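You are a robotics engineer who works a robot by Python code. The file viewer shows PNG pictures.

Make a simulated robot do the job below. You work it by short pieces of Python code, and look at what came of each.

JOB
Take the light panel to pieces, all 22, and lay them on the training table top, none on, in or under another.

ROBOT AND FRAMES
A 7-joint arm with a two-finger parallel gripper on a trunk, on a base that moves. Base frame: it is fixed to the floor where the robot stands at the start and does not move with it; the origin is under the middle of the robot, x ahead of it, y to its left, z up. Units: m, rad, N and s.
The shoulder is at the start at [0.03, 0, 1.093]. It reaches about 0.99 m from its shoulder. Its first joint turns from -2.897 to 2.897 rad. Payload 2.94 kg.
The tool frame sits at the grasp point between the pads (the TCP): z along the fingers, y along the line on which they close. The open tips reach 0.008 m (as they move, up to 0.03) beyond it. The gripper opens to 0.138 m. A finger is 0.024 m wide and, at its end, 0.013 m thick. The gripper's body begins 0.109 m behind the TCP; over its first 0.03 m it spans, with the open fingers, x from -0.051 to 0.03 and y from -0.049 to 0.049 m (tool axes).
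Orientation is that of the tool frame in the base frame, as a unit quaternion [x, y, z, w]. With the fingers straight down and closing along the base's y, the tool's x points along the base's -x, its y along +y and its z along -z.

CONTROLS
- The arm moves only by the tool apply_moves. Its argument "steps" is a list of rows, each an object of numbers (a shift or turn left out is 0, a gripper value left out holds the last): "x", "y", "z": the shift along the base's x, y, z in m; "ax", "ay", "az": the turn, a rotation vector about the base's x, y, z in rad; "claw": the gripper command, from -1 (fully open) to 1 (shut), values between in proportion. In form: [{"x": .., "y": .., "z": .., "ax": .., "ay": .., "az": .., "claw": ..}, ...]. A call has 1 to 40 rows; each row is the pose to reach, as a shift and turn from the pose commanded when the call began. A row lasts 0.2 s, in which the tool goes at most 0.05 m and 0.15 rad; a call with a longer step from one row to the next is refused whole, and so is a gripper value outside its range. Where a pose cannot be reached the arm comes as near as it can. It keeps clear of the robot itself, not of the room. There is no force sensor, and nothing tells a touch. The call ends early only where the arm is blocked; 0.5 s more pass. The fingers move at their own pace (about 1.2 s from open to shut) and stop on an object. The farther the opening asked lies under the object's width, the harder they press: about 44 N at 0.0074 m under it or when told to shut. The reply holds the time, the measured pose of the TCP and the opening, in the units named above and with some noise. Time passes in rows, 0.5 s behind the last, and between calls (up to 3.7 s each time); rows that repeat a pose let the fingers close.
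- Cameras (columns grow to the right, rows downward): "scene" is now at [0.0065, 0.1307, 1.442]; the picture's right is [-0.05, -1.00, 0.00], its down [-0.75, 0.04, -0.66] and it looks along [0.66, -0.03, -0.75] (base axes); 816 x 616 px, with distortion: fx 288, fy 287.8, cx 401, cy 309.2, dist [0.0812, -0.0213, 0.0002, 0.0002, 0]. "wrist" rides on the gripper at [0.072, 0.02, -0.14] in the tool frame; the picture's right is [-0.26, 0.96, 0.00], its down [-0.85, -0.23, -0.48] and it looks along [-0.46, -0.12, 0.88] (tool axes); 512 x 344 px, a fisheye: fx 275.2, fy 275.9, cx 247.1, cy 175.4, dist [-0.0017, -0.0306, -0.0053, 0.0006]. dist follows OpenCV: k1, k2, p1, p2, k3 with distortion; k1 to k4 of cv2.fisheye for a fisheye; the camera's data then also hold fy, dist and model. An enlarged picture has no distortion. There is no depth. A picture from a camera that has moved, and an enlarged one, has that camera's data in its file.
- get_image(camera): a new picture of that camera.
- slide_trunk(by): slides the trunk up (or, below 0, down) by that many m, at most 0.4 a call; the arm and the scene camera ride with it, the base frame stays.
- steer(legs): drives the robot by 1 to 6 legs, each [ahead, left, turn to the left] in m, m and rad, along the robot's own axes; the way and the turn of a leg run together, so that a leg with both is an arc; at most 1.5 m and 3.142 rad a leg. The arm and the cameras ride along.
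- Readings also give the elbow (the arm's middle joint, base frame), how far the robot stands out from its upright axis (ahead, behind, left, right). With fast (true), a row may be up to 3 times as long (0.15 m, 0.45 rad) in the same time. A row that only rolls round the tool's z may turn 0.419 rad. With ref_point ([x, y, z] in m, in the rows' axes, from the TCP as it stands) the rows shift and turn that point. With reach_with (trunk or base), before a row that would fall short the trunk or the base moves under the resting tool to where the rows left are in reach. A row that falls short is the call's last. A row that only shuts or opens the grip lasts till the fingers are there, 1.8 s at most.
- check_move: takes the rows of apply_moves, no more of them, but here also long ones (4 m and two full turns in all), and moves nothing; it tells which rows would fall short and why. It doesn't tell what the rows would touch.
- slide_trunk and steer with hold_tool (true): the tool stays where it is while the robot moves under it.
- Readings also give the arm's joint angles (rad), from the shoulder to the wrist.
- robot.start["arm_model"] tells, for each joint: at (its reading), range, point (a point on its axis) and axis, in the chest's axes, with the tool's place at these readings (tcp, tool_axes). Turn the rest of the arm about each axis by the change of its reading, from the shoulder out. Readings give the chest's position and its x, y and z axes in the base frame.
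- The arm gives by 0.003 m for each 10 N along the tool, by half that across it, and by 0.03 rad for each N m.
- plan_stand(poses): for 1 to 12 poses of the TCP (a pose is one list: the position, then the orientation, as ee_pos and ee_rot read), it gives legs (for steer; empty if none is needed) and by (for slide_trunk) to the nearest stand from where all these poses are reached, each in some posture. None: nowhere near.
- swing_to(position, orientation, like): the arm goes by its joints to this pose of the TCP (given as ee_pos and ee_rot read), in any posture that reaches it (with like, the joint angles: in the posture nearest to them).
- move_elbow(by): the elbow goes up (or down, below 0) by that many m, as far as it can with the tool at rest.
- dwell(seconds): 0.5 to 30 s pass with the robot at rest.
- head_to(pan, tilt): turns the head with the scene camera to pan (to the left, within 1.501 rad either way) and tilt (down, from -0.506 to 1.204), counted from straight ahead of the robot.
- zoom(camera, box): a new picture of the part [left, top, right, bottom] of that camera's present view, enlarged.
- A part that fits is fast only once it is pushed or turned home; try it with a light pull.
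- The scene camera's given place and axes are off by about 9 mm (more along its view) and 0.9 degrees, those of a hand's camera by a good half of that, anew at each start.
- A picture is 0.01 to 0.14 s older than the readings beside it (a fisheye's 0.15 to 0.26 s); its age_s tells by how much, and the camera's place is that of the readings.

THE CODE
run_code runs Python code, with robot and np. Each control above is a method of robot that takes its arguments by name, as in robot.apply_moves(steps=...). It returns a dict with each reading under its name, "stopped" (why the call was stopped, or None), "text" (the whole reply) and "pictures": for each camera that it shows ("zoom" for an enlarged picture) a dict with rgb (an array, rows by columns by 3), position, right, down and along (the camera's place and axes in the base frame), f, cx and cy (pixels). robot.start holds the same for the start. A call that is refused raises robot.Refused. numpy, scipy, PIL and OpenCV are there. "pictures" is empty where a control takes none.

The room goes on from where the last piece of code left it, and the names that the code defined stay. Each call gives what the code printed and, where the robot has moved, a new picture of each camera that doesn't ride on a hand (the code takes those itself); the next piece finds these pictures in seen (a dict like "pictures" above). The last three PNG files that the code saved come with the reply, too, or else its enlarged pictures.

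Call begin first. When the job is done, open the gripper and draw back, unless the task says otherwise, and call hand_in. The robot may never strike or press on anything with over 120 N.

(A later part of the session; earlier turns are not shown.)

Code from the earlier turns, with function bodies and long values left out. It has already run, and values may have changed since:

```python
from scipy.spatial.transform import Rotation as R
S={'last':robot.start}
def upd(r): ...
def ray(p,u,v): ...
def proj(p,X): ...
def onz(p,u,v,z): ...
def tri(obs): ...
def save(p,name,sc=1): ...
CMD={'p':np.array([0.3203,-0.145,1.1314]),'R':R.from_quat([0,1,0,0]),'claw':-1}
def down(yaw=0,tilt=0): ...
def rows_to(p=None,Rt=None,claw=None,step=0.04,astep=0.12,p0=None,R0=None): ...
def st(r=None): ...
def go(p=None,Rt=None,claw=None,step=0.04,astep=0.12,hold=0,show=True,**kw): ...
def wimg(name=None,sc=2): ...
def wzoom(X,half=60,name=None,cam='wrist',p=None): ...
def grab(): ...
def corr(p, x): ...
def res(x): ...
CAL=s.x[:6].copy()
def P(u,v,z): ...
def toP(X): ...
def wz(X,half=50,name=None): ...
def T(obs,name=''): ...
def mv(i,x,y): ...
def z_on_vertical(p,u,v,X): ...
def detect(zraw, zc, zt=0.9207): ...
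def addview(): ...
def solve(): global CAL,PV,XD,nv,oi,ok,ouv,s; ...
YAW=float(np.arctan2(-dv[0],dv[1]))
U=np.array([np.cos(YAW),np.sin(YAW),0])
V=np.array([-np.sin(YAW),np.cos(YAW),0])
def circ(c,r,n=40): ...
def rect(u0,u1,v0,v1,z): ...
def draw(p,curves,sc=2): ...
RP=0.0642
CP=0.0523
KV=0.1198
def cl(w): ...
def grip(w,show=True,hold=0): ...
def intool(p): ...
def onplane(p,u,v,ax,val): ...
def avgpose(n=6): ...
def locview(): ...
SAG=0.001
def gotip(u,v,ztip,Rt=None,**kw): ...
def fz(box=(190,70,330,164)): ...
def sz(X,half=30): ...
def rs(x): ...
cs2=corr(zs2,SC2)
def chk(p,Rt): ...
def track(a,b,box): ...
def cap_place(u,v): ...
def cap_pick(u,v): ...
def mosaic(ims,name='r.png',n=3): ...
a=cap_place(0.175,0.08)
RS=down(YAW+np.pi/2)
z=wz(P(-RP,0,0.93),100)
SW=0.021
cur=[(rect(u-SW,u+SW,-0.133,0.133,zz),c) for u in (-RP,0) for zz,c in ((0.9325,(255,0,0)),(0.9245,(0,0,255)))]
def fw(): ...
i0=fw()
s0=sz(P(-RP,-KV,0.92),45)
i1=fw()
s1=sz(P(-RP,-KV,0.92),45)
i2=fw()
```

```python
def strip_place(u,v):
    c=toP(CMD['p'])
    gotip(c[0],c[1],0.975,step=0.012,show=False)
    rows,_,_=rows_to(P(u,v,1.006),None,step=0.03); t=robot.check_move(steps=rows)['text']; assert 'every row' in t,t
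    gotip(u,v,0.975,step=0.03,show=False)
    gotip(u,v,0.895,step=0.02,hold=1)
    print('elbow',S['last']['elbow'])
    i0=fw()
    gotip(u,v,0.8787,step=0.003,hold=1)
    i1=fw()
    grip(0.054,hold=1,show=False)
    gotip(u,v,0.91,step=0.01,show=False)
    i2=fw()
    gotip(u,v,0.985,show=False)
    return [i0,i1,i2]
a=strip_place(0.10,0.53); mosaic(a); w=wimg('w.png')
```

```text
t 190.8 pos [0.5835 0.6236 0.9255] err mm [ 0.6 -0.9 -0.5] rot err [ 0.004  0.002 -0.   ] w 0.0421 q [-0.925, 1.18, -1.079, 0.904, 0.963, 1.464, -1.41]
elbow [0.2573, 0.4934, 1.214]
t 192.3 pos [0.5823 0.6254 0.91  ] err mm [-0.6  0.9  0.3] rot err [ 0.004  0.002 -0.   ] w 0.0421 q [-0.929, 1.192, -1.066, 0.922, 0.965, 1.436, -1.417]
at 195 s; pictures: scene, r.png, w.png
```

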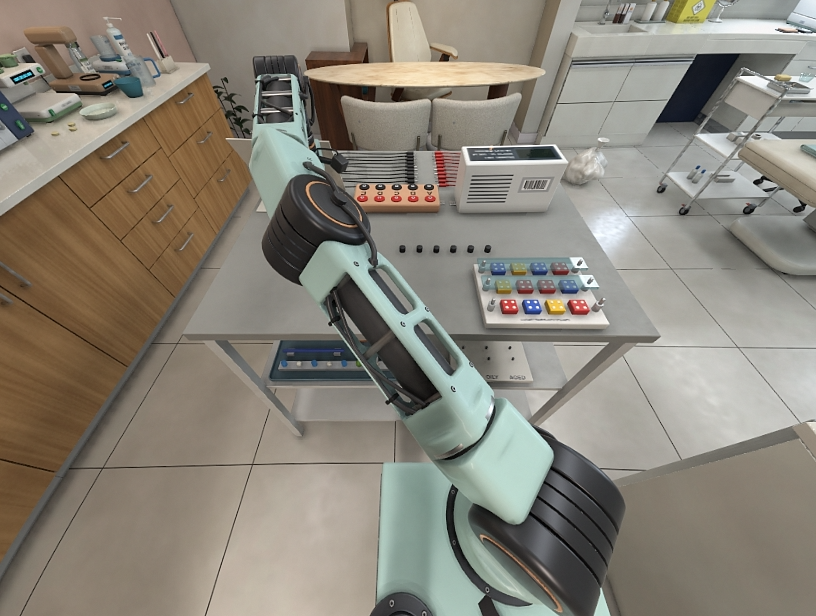

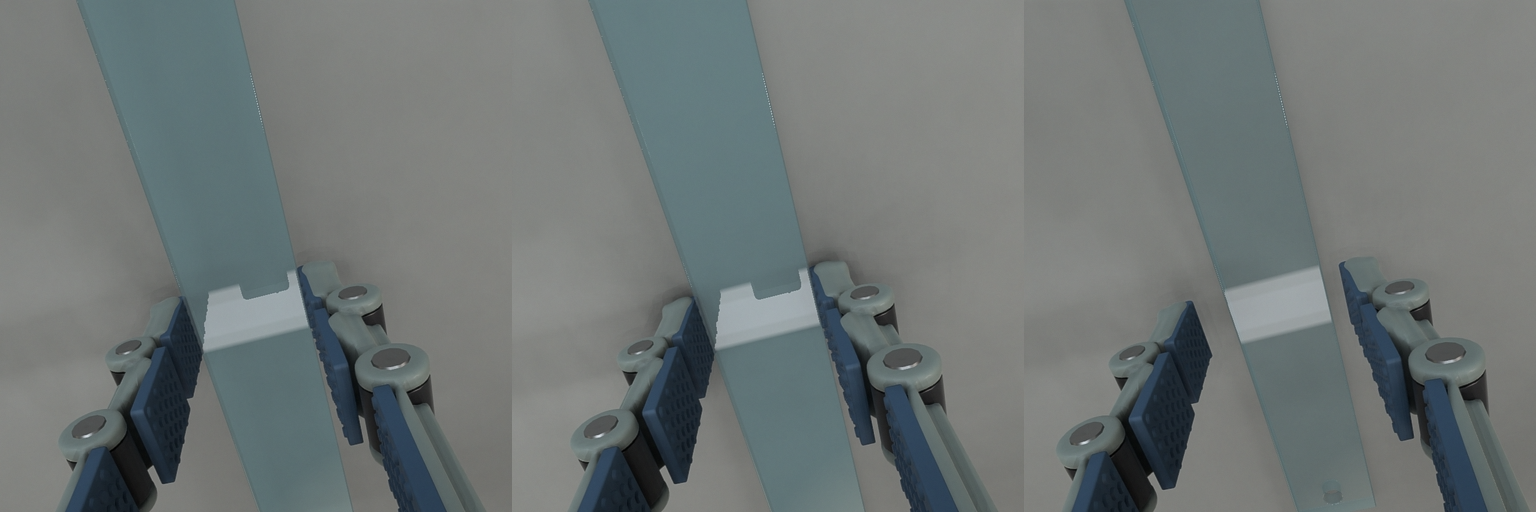

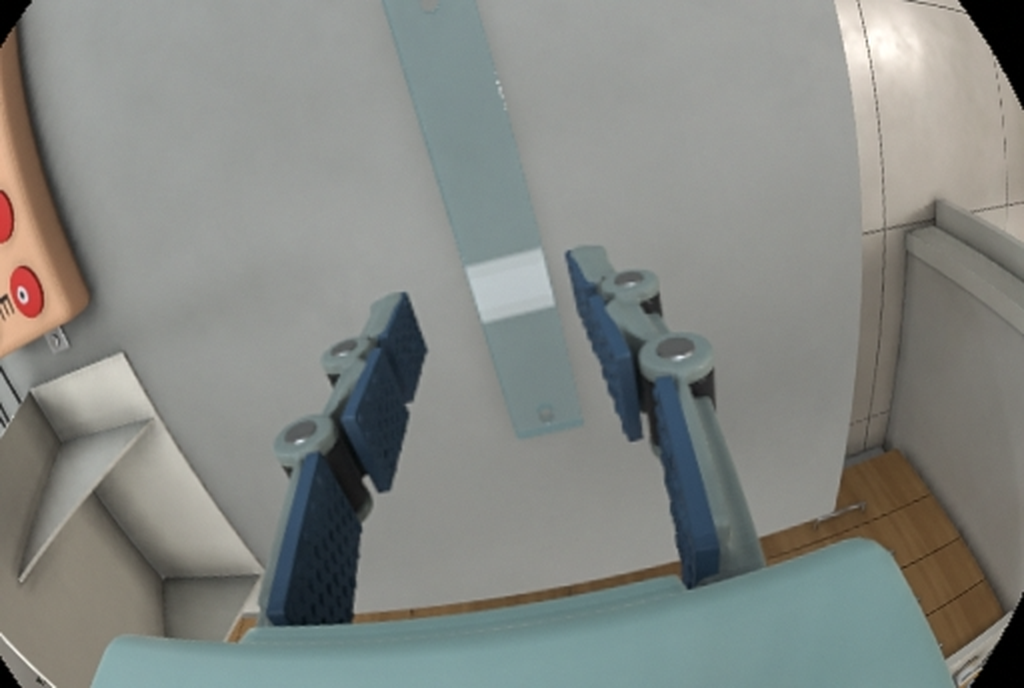

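```python
def strip_pick(u):
    gotip(u,0,0.985,RS,claw=cl(0.050),show=False)
    gotip(u,0,0.945,step=0.02,hold=2,show=False)
    z=wz(P(u,0,0.93),100)
    cur=[(rect(u-SW,u+SW,-0.133,0.133,zz),c) for zz,c in ((0.932,(255,0,0)),(0.9245,(0,0,255)))]
    i0=draw(z,cur,1)
    gotip(u,0,0.9253,step=0.006,hold=1)
    r=grip(0.037,hold=2); assert 0.040<r['gripper_width']<0.044
    i1=fw()
    gotip(u,0,0.938,step=0.0015,hold=1,show=False)
    gotip(u,0,0.950,step=0.002,hold=1)
    i2=fw()
    return [i0,i1,i2]
a=strip_pick(0); mosaic(a); w=wimg('w.png')
```

```text
t 200.6 pos [0.5594 0.0842 0.9562] err mm [-1.  -1.4 -0.1] rot err [ 0.004  0.002 -0.   ] w 0.0502 q [-0.382, 0.815, -1.171, 1.681, 0.799, 1.21, -2.555]
asked 0.037 got 0.0421
t 205.3 pos [0.5608 0.0846 0.981 ] err mm [ 0.4 -1.   0. ] rot err [ 0.004  0.002 -0.003] w 0.0421 q [-0.396, 0.792, -1.208, 1.653, 0.777, 1.258, -2.538]
at 205 s; pictures: scene, r.png, w.png
```

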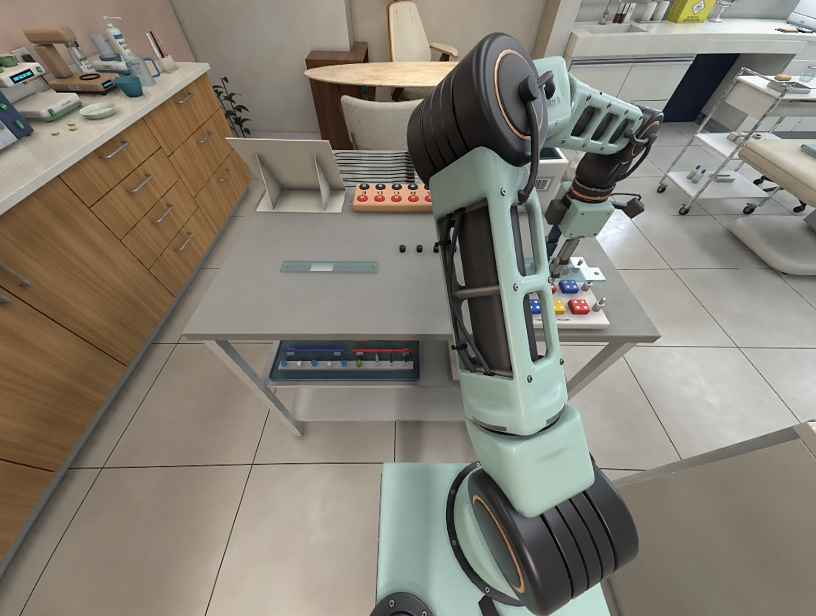

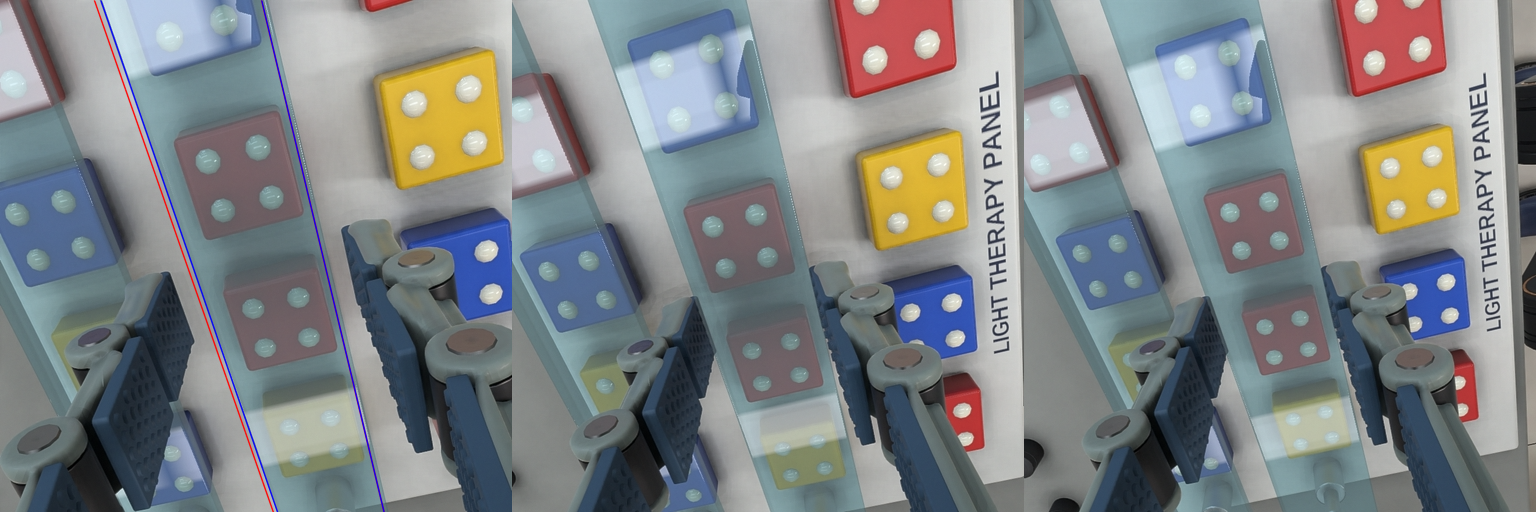

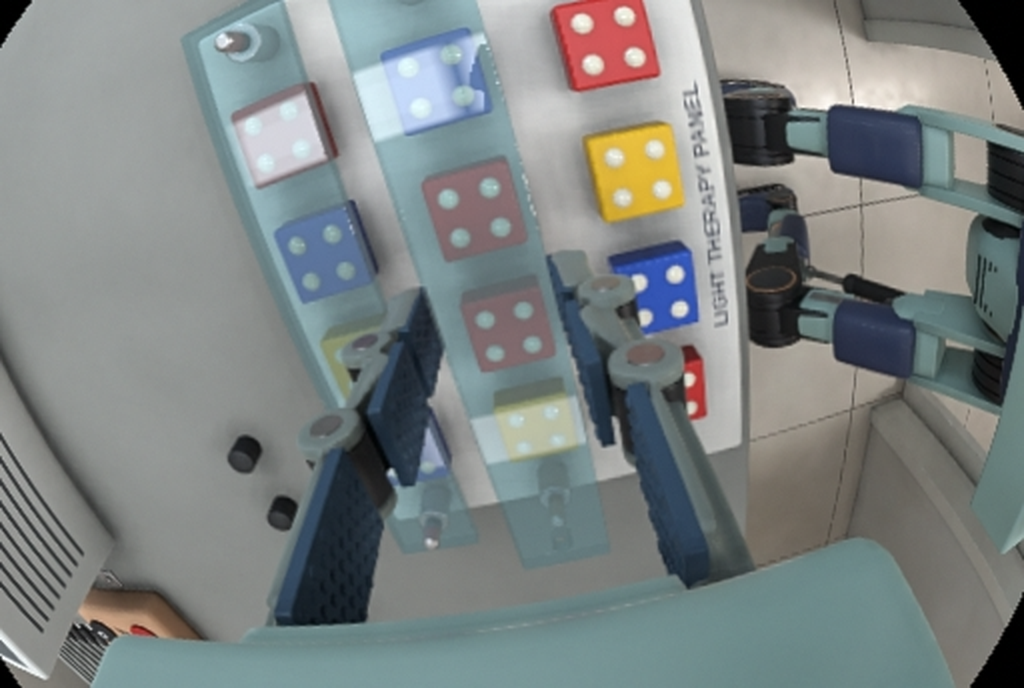

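```python
a=strip_place(0.025,0.53)
b=strip_pick(RP); mosaic(a+b); w=wimg('w.png')
```

```text
t 211.9 pos [0.5093 0.6138 0.9251] err mm [ 0.6  0.2 -0.9] rot err [ 0.001  0.002 -0.002] w 0.0421 q [-1.182, 1.065, -1.145, 1.302, 0.958, 1.351, -1.504]
elbow [0.1759, 0.5147, 1.2556]
t 213.5 pos [0.5094 0.6127 0.9104] err mm [ 0.7 -0.9  0.7] rot err [ 0.001  0.002 -0.005] w 0.0421 q [-1.176, 1.079, -1.126, 1.312, 0.967, 1.323, -1.51]
t 221.8 pos [0.6235 0.0934 0.955 ] err mm [-0.4 -1.4 -1.3] rot err [ 0.001  0.004 -0.002] w 0.0502 q [-0.29, 0.939, -1.133, 1.419, 0.857, 1.321, -2.454]
asked 0.037 got 0.042
t 226.6 pos [0.6245 0.0958 0.9816] err mm [0.6 1.  0.6] rot err [ 0.001  0.004 -0.002] w 0.042 q [-0.29, 0.906, -1.143, 1.389, 0.822, 1.361, -2.433]
at 227 s; pictures: scene, r.png, w.png
```

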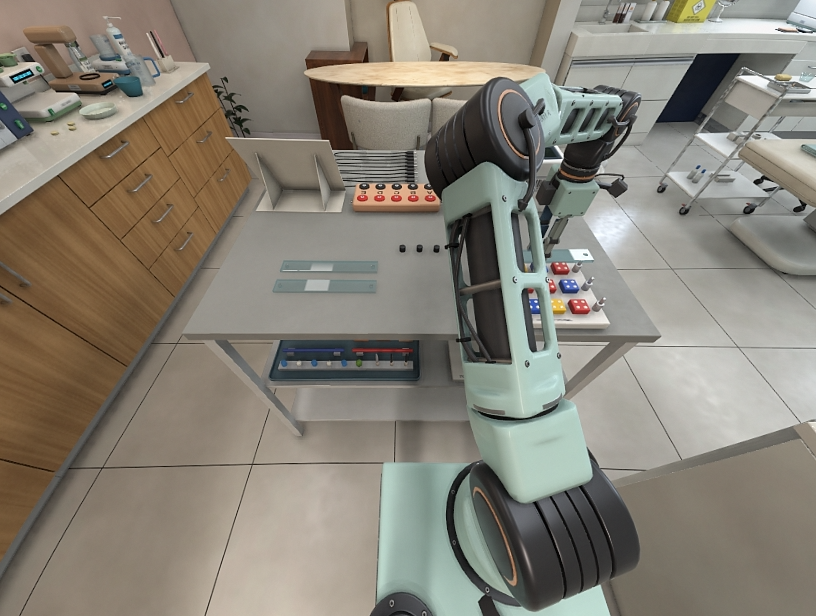

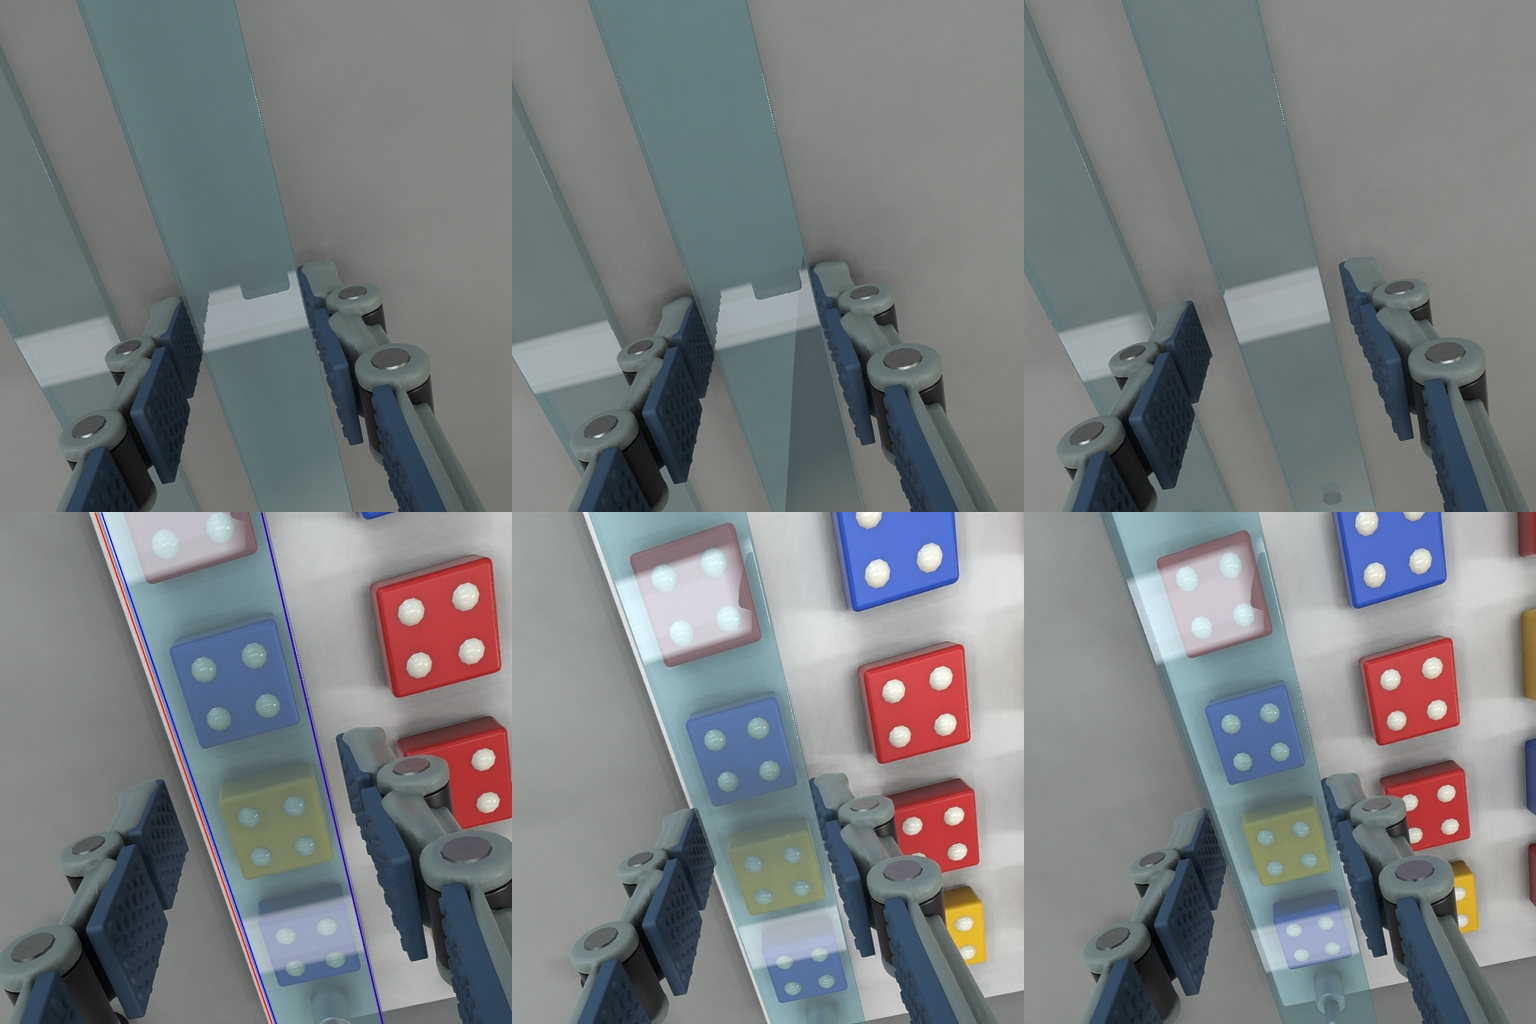

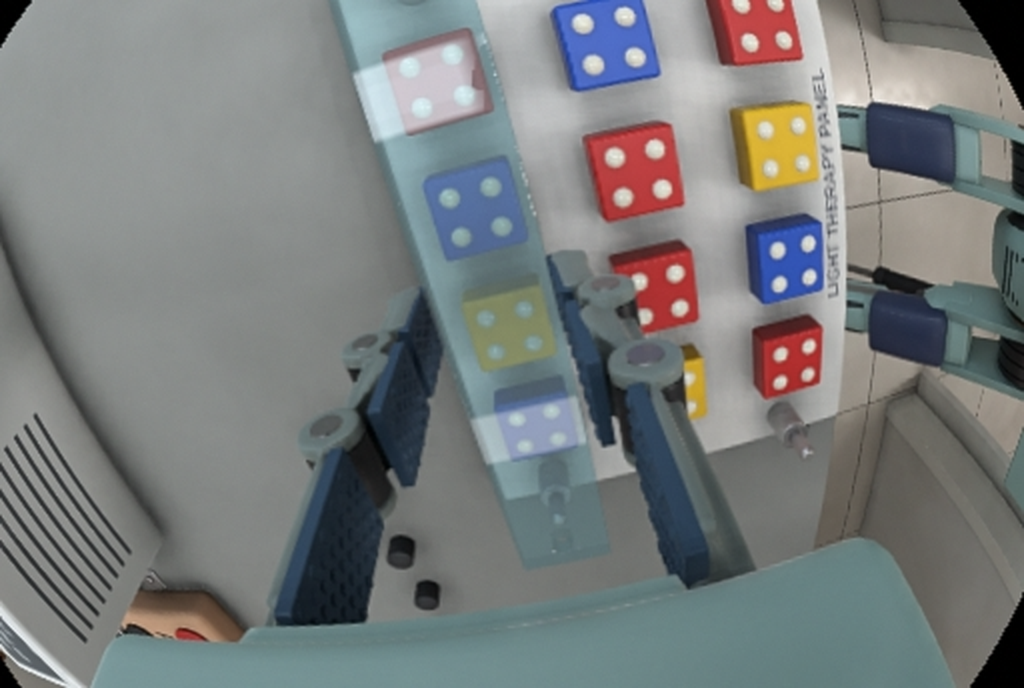

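```python
a=strip_place(-0.05,0.53)
BH=0.0165
def blk_grip(u,v):
    gotip(u,v,0.975,RS,claw=cl(0.046),show=False)
    gotip(u,v,0.932,step=0.02,hold=2,show=False)
    z=wz(P(u,v,0.915),70)
    cur=[(rect(u-BH,u+BH,v-BH,v+BH,zz),c) for zz,c in ((0.919,(0,255,0)),(0.9025,(0,255,255)))]
    i0=draw(z,cur,1)
    gotip(u,v,0.9062,step=0.007,hold=1,show=False)
    r=grip(0.029,hold=2)
    i1=fz()
    return [i0,i1]
b=blk_grip(-RP,1.5*CP)
s0=sz(P(-RP,1.5*CP,0.91),40)
gotip(-RP,1.5*CP,0.9105,step=0.0015,hold=1)
b.append(fz()); s1=sz(P(-RP,1.5*CP,0.91),40)
mosaic(a+b); mosaic([s0,s1],'s.png',2)
```

```text
t 233.3 pos [0.4345 0.6018 0.9261] err mm [ 0.  -1.   0.1] rot err [ 0.001  0.004 -0.002] w 0.042 q [-1.412, 0.986, -1.22, 1.588, 0.963, 1.271, -1.539]
elbow [0.1046, 0.5125, 1.2797]
t 234.7 pos [0.435  0.6035 0.9113] err mm [0.5 0.7 1.6] rot err [ 0.003  0.003 -0.002] w 0.042 q [-1.403, 1.002, -1.196, 1.597, 0.977, 1.243, -1.545]
asked 0.029 got 0.034
t 244.9 pos [0.4859 0.153  0.9397] err mm [ 0.4 -0.9 -1.8] rot err [ 0.    -0.006 -0.002] w 0.034 q [-0.691, 0.658, -1.251, 2.023, 0.752, 1.023, -2.499]
at 245 s; pictures: scene, r.png, s.png
```

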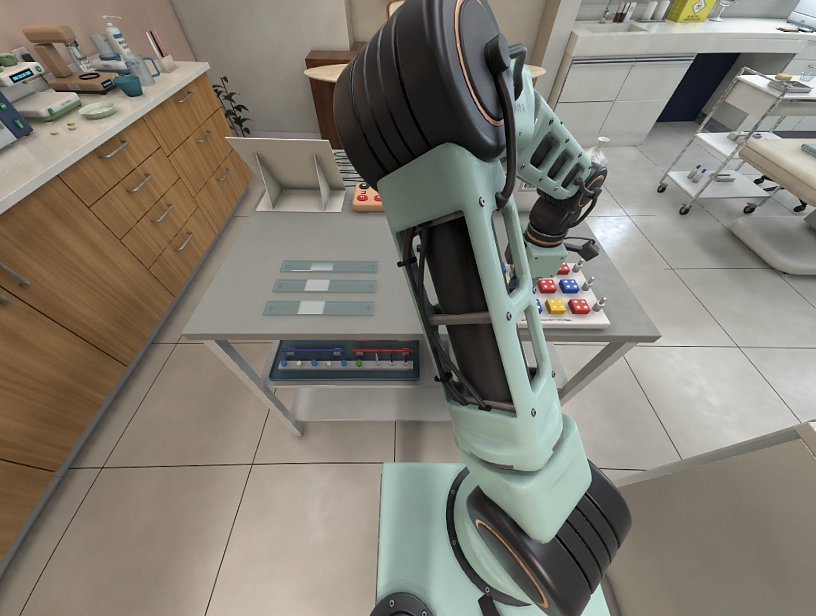

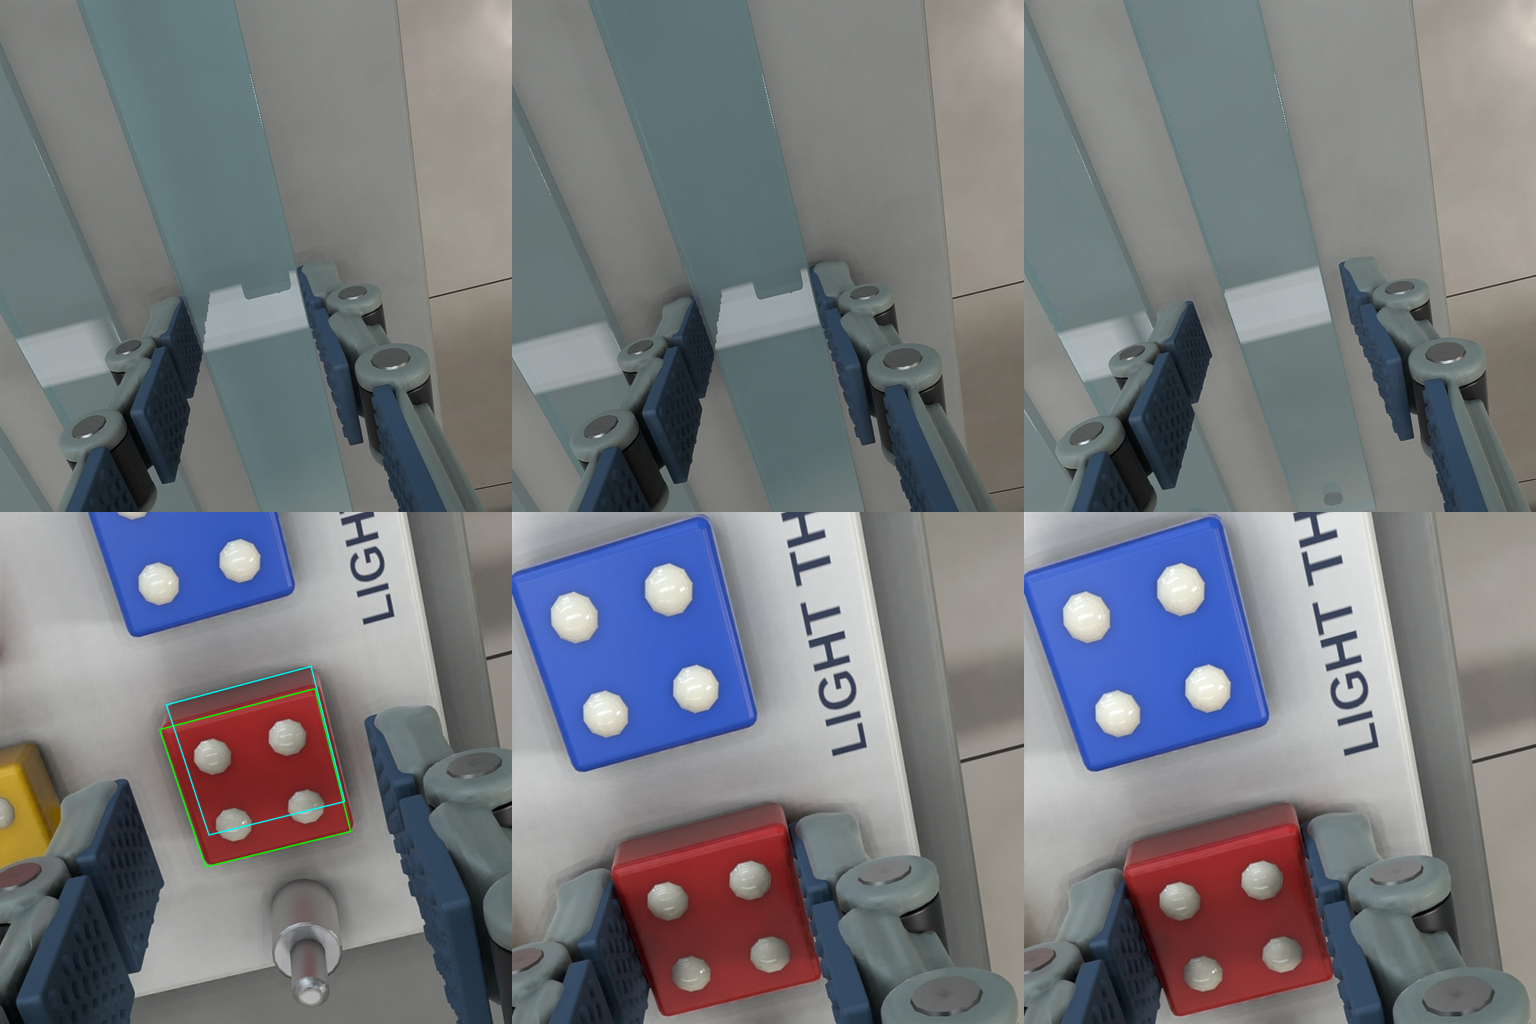

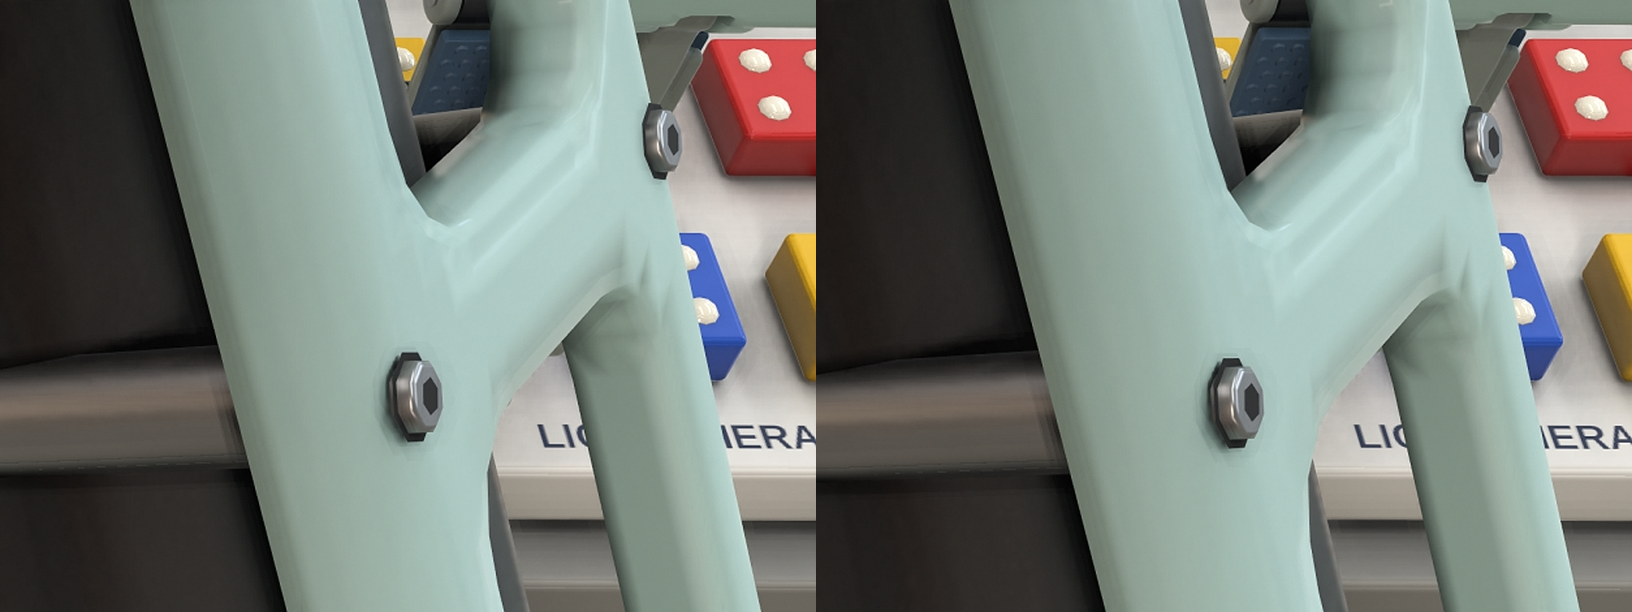

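```python
f0=b[1]
SB=[545,295,615,340]
q0=robot.zoom(camera='scene',box=SB)['pictures']['zoom']
ims=[]
for zt in (0.9125,0.9145):
    gotip(-RP,1.5*CP,zt,step=0.001,hold=1)
    f=fz(); q=robot.zoom(camera='scene',box=SB)['pictures']['zoom']; ims.append(f)
    print('text shift in wrist',track(f0,f,(300,150,365,255)),'block',track(f0,f,(135,350,280,480)),'base in scene',track(q0,q,(640,300,790,450)))
mosaic([f0]+ims); mosaic([q0,q],'s.png',2)
```

```text
t 245.6 pos [0.4867 0.1538 0.9411] err mm [ 1.2 -0.1 -2.4] rot err [ 0.    -0.006 -0.002] w 0.034 q [-0.695, 0.654, -1.255, 2.021, 0.747, 1.025, -2.494]
text shift in wrist [-1.66 -3.6 ] block [-0.06  0.02] base in scene [-0.58 -0.12]
t 246.4 pos [0.4864 0.1537 0.945 ] err mm [ 0.9 -0.2 -0.5] rot err [ 0.    -0.006 -0.003] w 0.034 q [-0.7, 0.649, -1.264, 2.018, 0.74, 1.033, -2.489]
text shift in wrist [-4.05 -7.95] block [-0.08  0.02] base in scene [-2.02 -0.04]
at 246 s; pictures: scene, r.png, s.png
```

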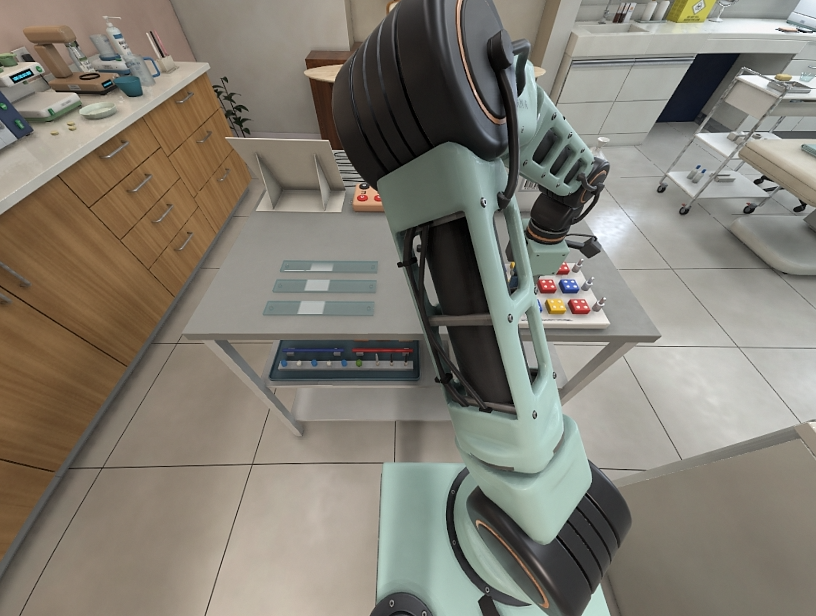

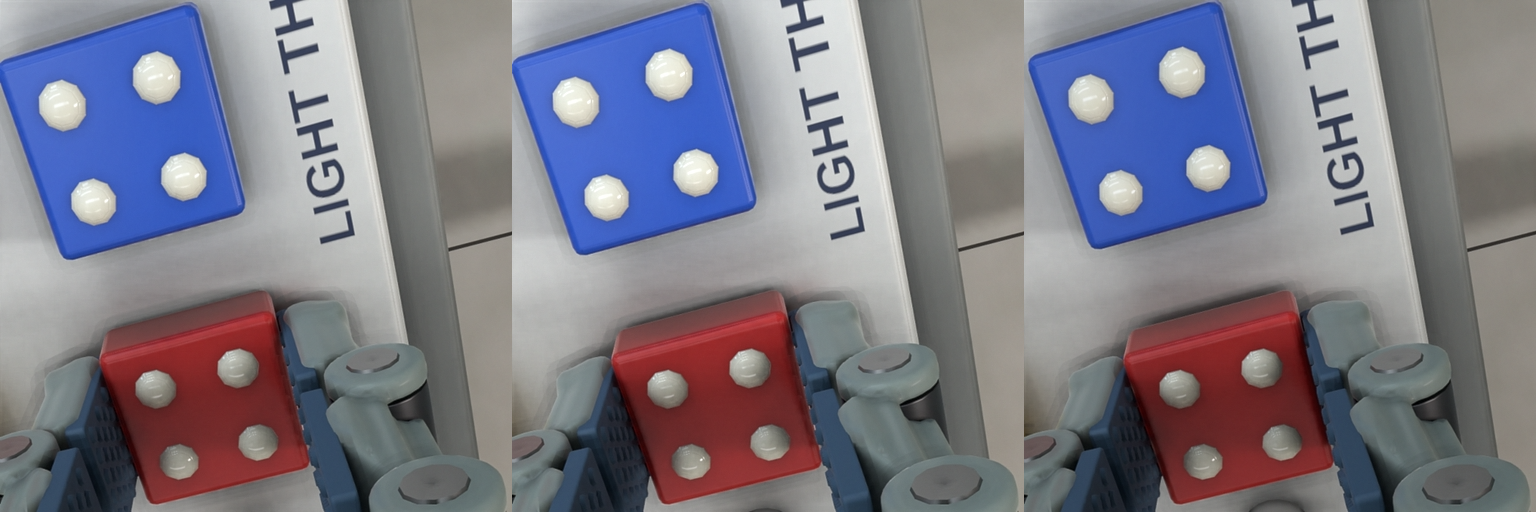

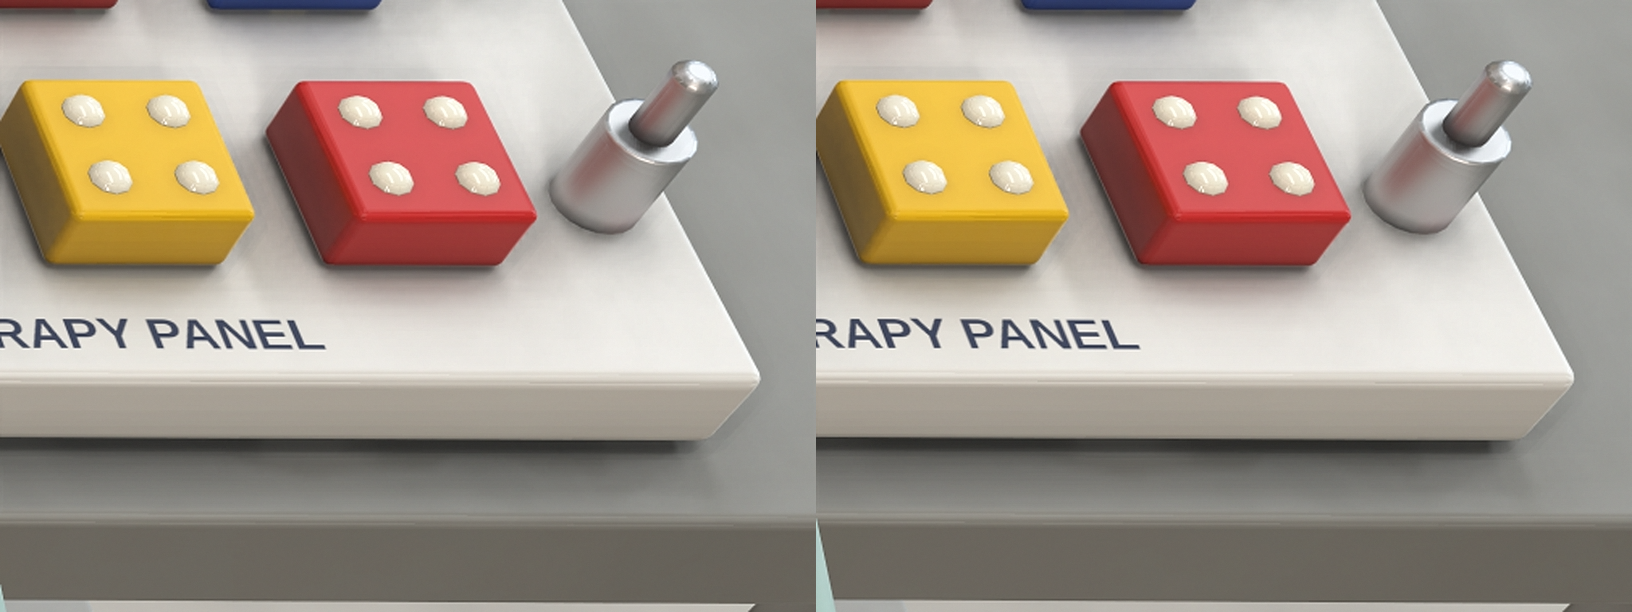

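```python
gotip(-RP,1.5*CP,0.93,step=0.002,hold=1); f1=fz()
gotip(-RP,1.5*CP,0.975,step=0.01,hold=1); f2=fz()
gotip(0.0,0.22,0.975,hold=2); f3=wz(P(-RP,1.5*CP,0.903),50)
mosaic([f1,f2,f3])
```

```text
t 248.3 pos [0.4857 0.1537 0.9612] err mm [ 0.2 -0.2  0.2] rot err [ 0.003 -0.003 -0.002] w 0.034 q [-0.719, 0.627, -1.292, 1.997, 0.702, 1.066, -2.461]
t 249.8 pos [0.4851 0.1524 1.0064] err mm [-0.4 -1.5  0.4] rot err [ 0.003  0.    -0.002] w 0.034 q [-0.782, 0.574, -1.381, 1.941, 0.625, 1.159, -2.407]
t 251.2 pos [0.5296 0.3015 1.0052] err mm [ 0.9 -1.8 -0.8] rot err [ 0.003 -0.003 -0.002] w 0.034 q [-0.969, 0.703, -1.312, 1.766, 0.721, 1.253, -2.098]
at 251 s; pictures: scene, r.png
```

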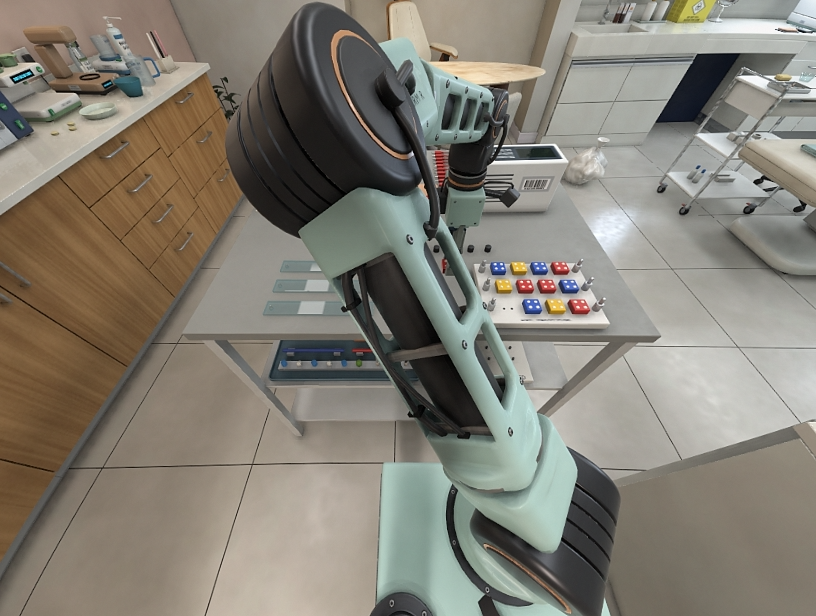

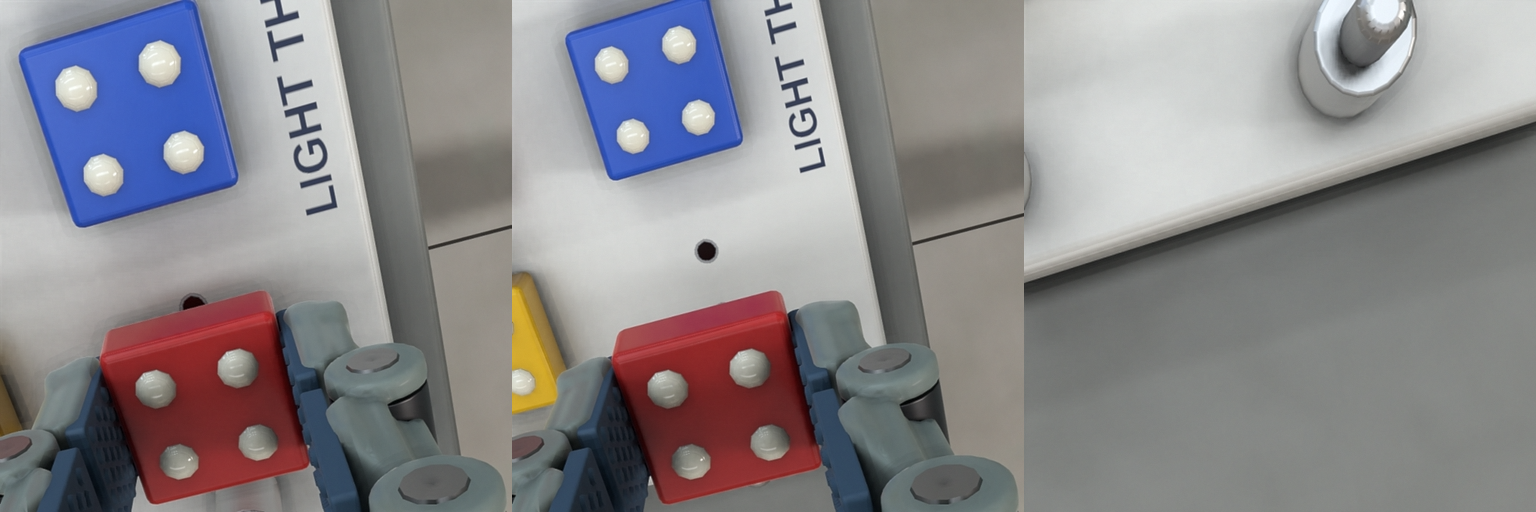

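```python
Rv=R.from_rotvec(V*0.75)*down(YAW)
p_=P(-0.08,0.20,1.12)
print(Rv.as_matrix().round(2))
rows,_,_=rows_to(P(-0.05,0.2,1.12),down(YAW)); print(robot.check_move(steps=rows)['text'])
go(P(-0.05,0.2,1.12),down(YAW))
rows,_,_=rows_to(p_,Rv); print(robot.check_move(steps=rows)['text'])
```

```text
[[-0.72 -0.14 -0.67]
 [-0.11  0.99 -0.1 ]
 [ 0.68  0.   -0.73]]
every row is in reach
t 254.4 pos [0.4814 0.2759 1.1216] err mm [-0.7 -0.4  1.6] rot err [-0.002 -0.    -0.003] w 0.034 q [-1.112, 0.859, -1.84, 1.724, 0.822, 1.669, -0.745]
would fall short: row 7 (row 7: joint 6 at its end (1 is at the shoulder); short by 0.003 m and 0.087 rad; the last pose is in reach with the trunk moved by 0.05 m; with reach_with the robot looks for a place from which the rows are in reach)
at 254 s; pictures: scene
```

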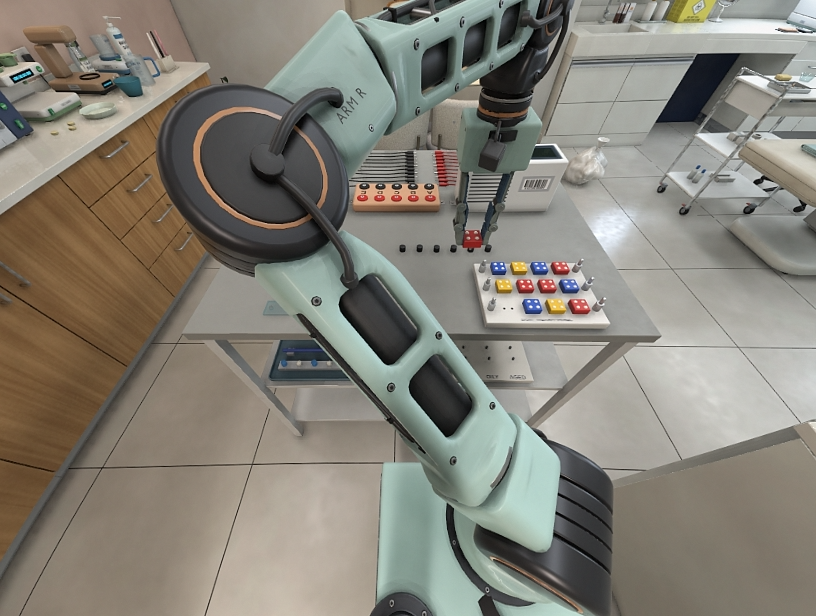

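```python
Rv=R.from_rotvec(V*0.58)*down(YAW)
p_=P(-0.08,0.20,1.12)
rows,_,_=rows_to(p_,Rv); t=robot.check_move(steps=rows)['text']; print(t)
assert 'every row' in t
go(p_,Rv,hold=3)
Xb=CMD['p']+Rv.apply([0,0,0.03])
q=sz(Xb,28)
def tl(pts): return CMD['p']+CMD['R'].apply(np.array(pts,float))
zb=0.030+0.0037
cur=[(tl([[BH,-BH,z],[BH,BH,z],[-BH,BH,z],[-BH,-BH,z],[BH,-BH,z]]),(0,255,0)) for z in (zb,zb-0.0165)]
cur+=[(tl([[x,0,zb],[x,0,zb+0.01]]),(0,255,255)) for x in (-0.009,0.009)]
save(q,'s.png'); save(draw(q,cur,1),'s2.png')
```

```text
every row is in reach
t 256.0 pos [0.4514 0.2724 1.1211] err mm [-1.   0.5  1.1] rot err [ 0.001 -0.002 -0.001] w 0.034 q [-0.719, 0.75, -1.234, 1.365, 0.431, 2.012, -0.515]
at 256 s; pictures: scene, s.png, s2.png
```

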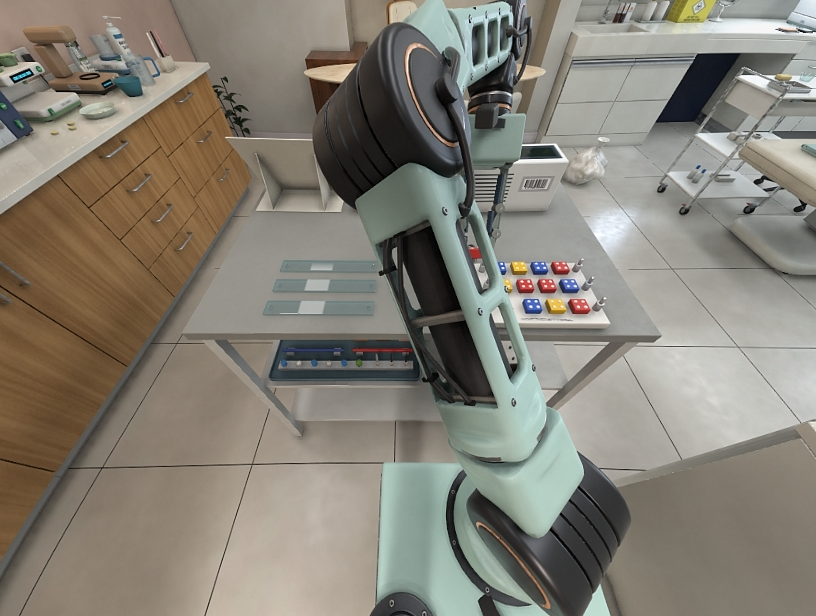

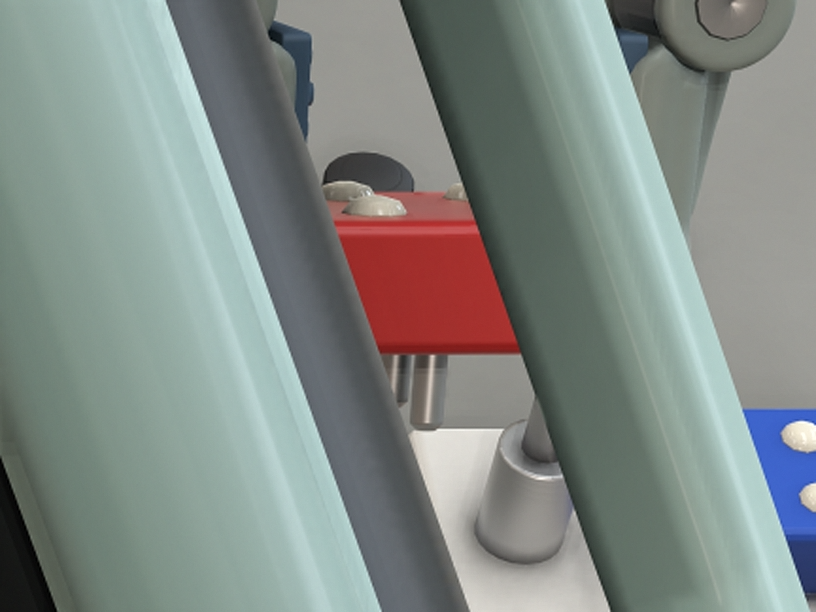

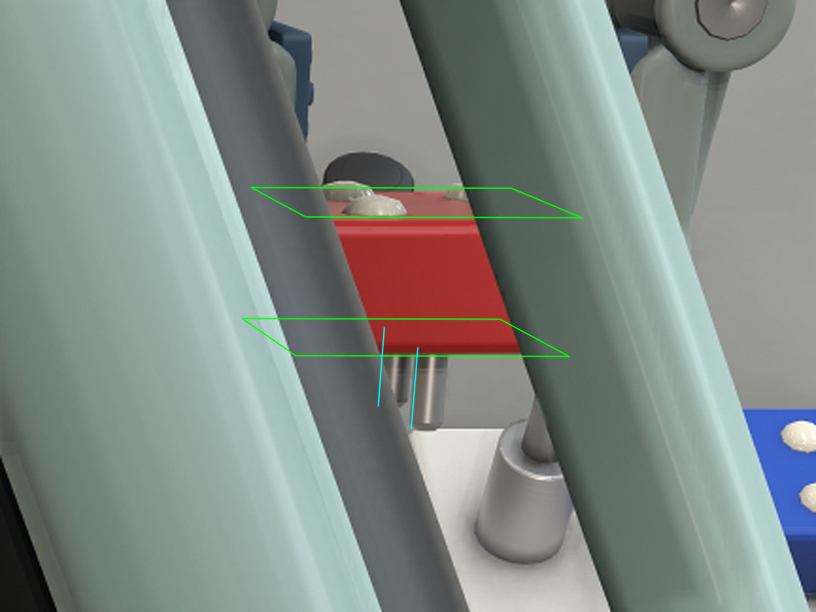

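```python
TILT=0.28
RT=R.from_rotvec(V*-TILT)*RS
print('tool z',RT.apply([0,0,1])@U)
PZ=0.0437
def gopin(u,v,z,Rt=None,**kw):
    Rt_=CMD['R'] if Rt is None else Rt
    return go(P(u,v,z+SAG)-Rt_.apply([0,0,PZ]),Rt_,**kw)
go(P(-0.05,0.2,1.10),down(YAW),show=False)
for u in (0.115,0.035,-0.045):
    for v in (0.349,0.19):
        print(u,v,chk(P(u,v,0.8795)-RT.apply([0,0,PZ]),RT))
gopin(0.115,0.349,0.96,RT)
gopin(0.115,0.349,0.89,step=0.02,hold=2)
print(S['last']['elbow'])
w=wimg('w.png')
```

```text
tool z 0.2763556485641139
0.115 0.349 every row is in reach
0.115 0.19 every row is in reach
0.035 0.349 every row is in reach
0.035 0.19 every row is in reach
-0.045 0.349 every row is in reach
-0.045 0.19 every row is in reach
t 260.7 pos [0.6123 0.445  1.0035] err mm [ 0.4 -0.8  0.5] rot err [ 0.001 -0.    -0.003] w 0.034 q [-0.895, 0.616, -0.855, 1.585, 0.515, 0.89, -1.644]
t 261.9 pos [0.6109 0.4449 0.9322] err mm [-1.  -0.9 -0.8] rot err [ 0.    -0.002 -0.003] w 0.034 q [-0.85, 0.695, -0.775, 1.662, 0.597, 0.74, -1.702]
[0.2224, 0.4041, 1.3531]
at 262 s; pictures: scene, w.png
```

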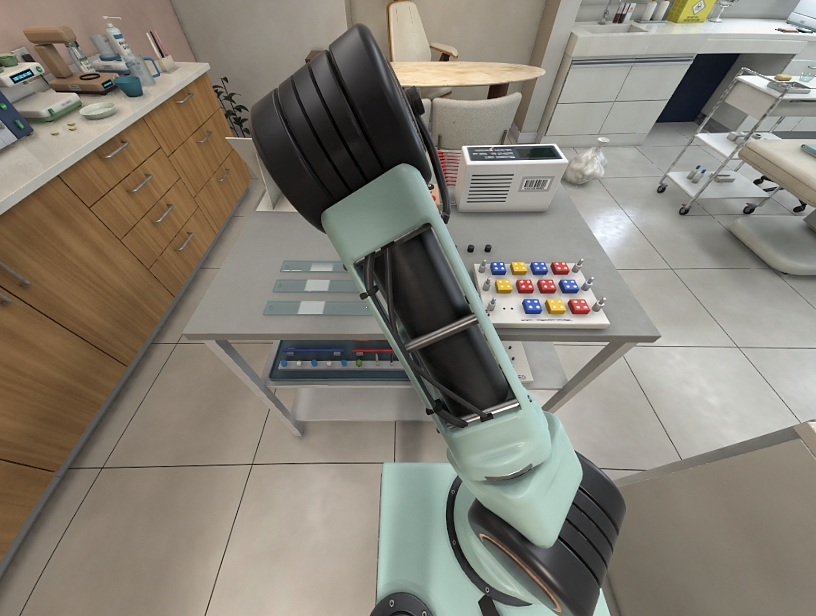

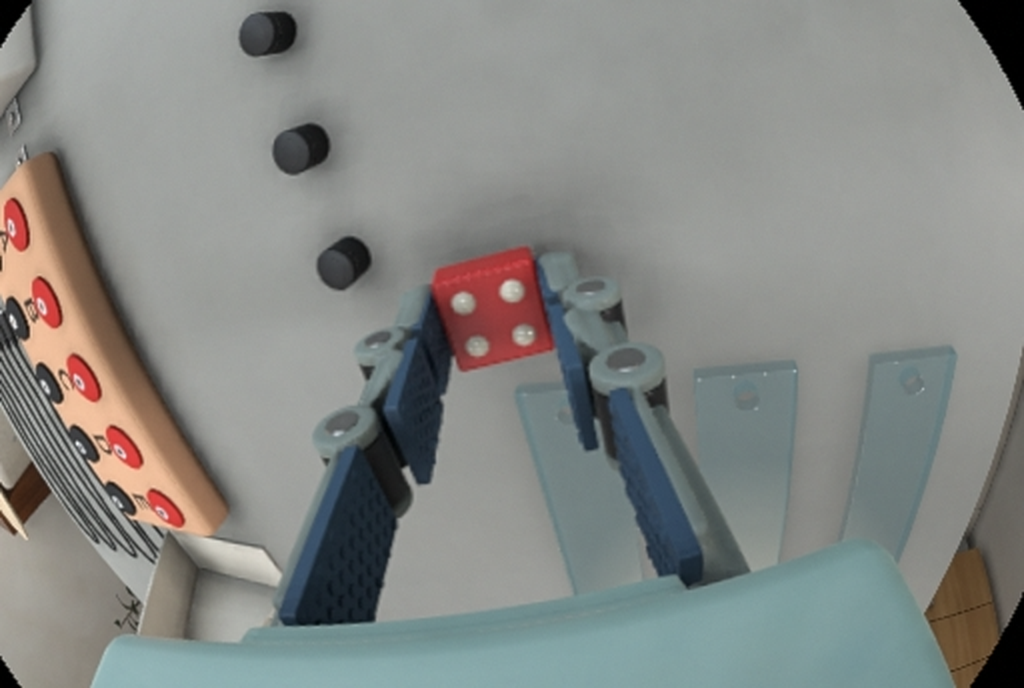

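```python
def wzb(b): return robot.zoom(camera='wrist',box=b)['pictures']['zoom']
BA=[130,100,214,160];BB=[335,165,419,225]
a0=wzb(BA);b0=wzb(BB);f0=fz()
prev=0
for zt in np.arange(0.8855,0.8745,-0.0015):
    gopin(0.115,0.349,zt,hold=1,step=0.003,show=False)
    a=wzb(BA);b=wzb(BB);f=fz()
    da=track(a0,a,(160,160,350,350));db=track(b0,b,(170,170,300,330))
    m=db[0]-da[0]
    print(round(zt,4),da,db,'spread',round(m,1),'step',round(m-prev,1),'block',track(f0,f,(135,350,280,480)),'z err',round((S['last']['ee_pos'][2]-CMD['p'][2])*1000,1))
    if m-prev<2.0 and zt<0.881: break
    prev=m
mosaic([a,b,f])
```

```text
0.8855 [-11.11   3.54] [0.05 6.68] spread 11.2 step 11.2 block [-0.02  0.01] z err -1.1
0.884 [-19.52   9.8 ] [ 2.13 15.69] spread 21.6 step 10.5 block [-0.02  0.01] z err 0.9
0.8825 [-27.73  14.11] [ 6.01 22.92] spread 33.7 step 12.1 block [-0.02  0.01] z err 0.6
0.881 [-24.91  14.7 ] [13.93 25.59] spread 38.8 step 5.1 block [-0.01  0.01] z err 0.4
0.8795 [-29.83  17.88] [15.57 29.85] spread 45.4 step 6.6 block [-0.02  0.01] z err 0.1
0.878 [-38.31  23.68] [13.67 37.96] spread 52.0 step 6.6 block [-0.01  0.01] z err -0.4
0.8765 [-41.08  25.08] [14.27 40.69] spread 55.4 step 3.4 block [-0.02  0.02] z err 1.0
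0.875 [-40.88  25.53] [18.27 41.87] spread 59.2 step 3.8 block [-0.04  0.03] z err 2.5
at 266 s; pictures: scene, r.png
```

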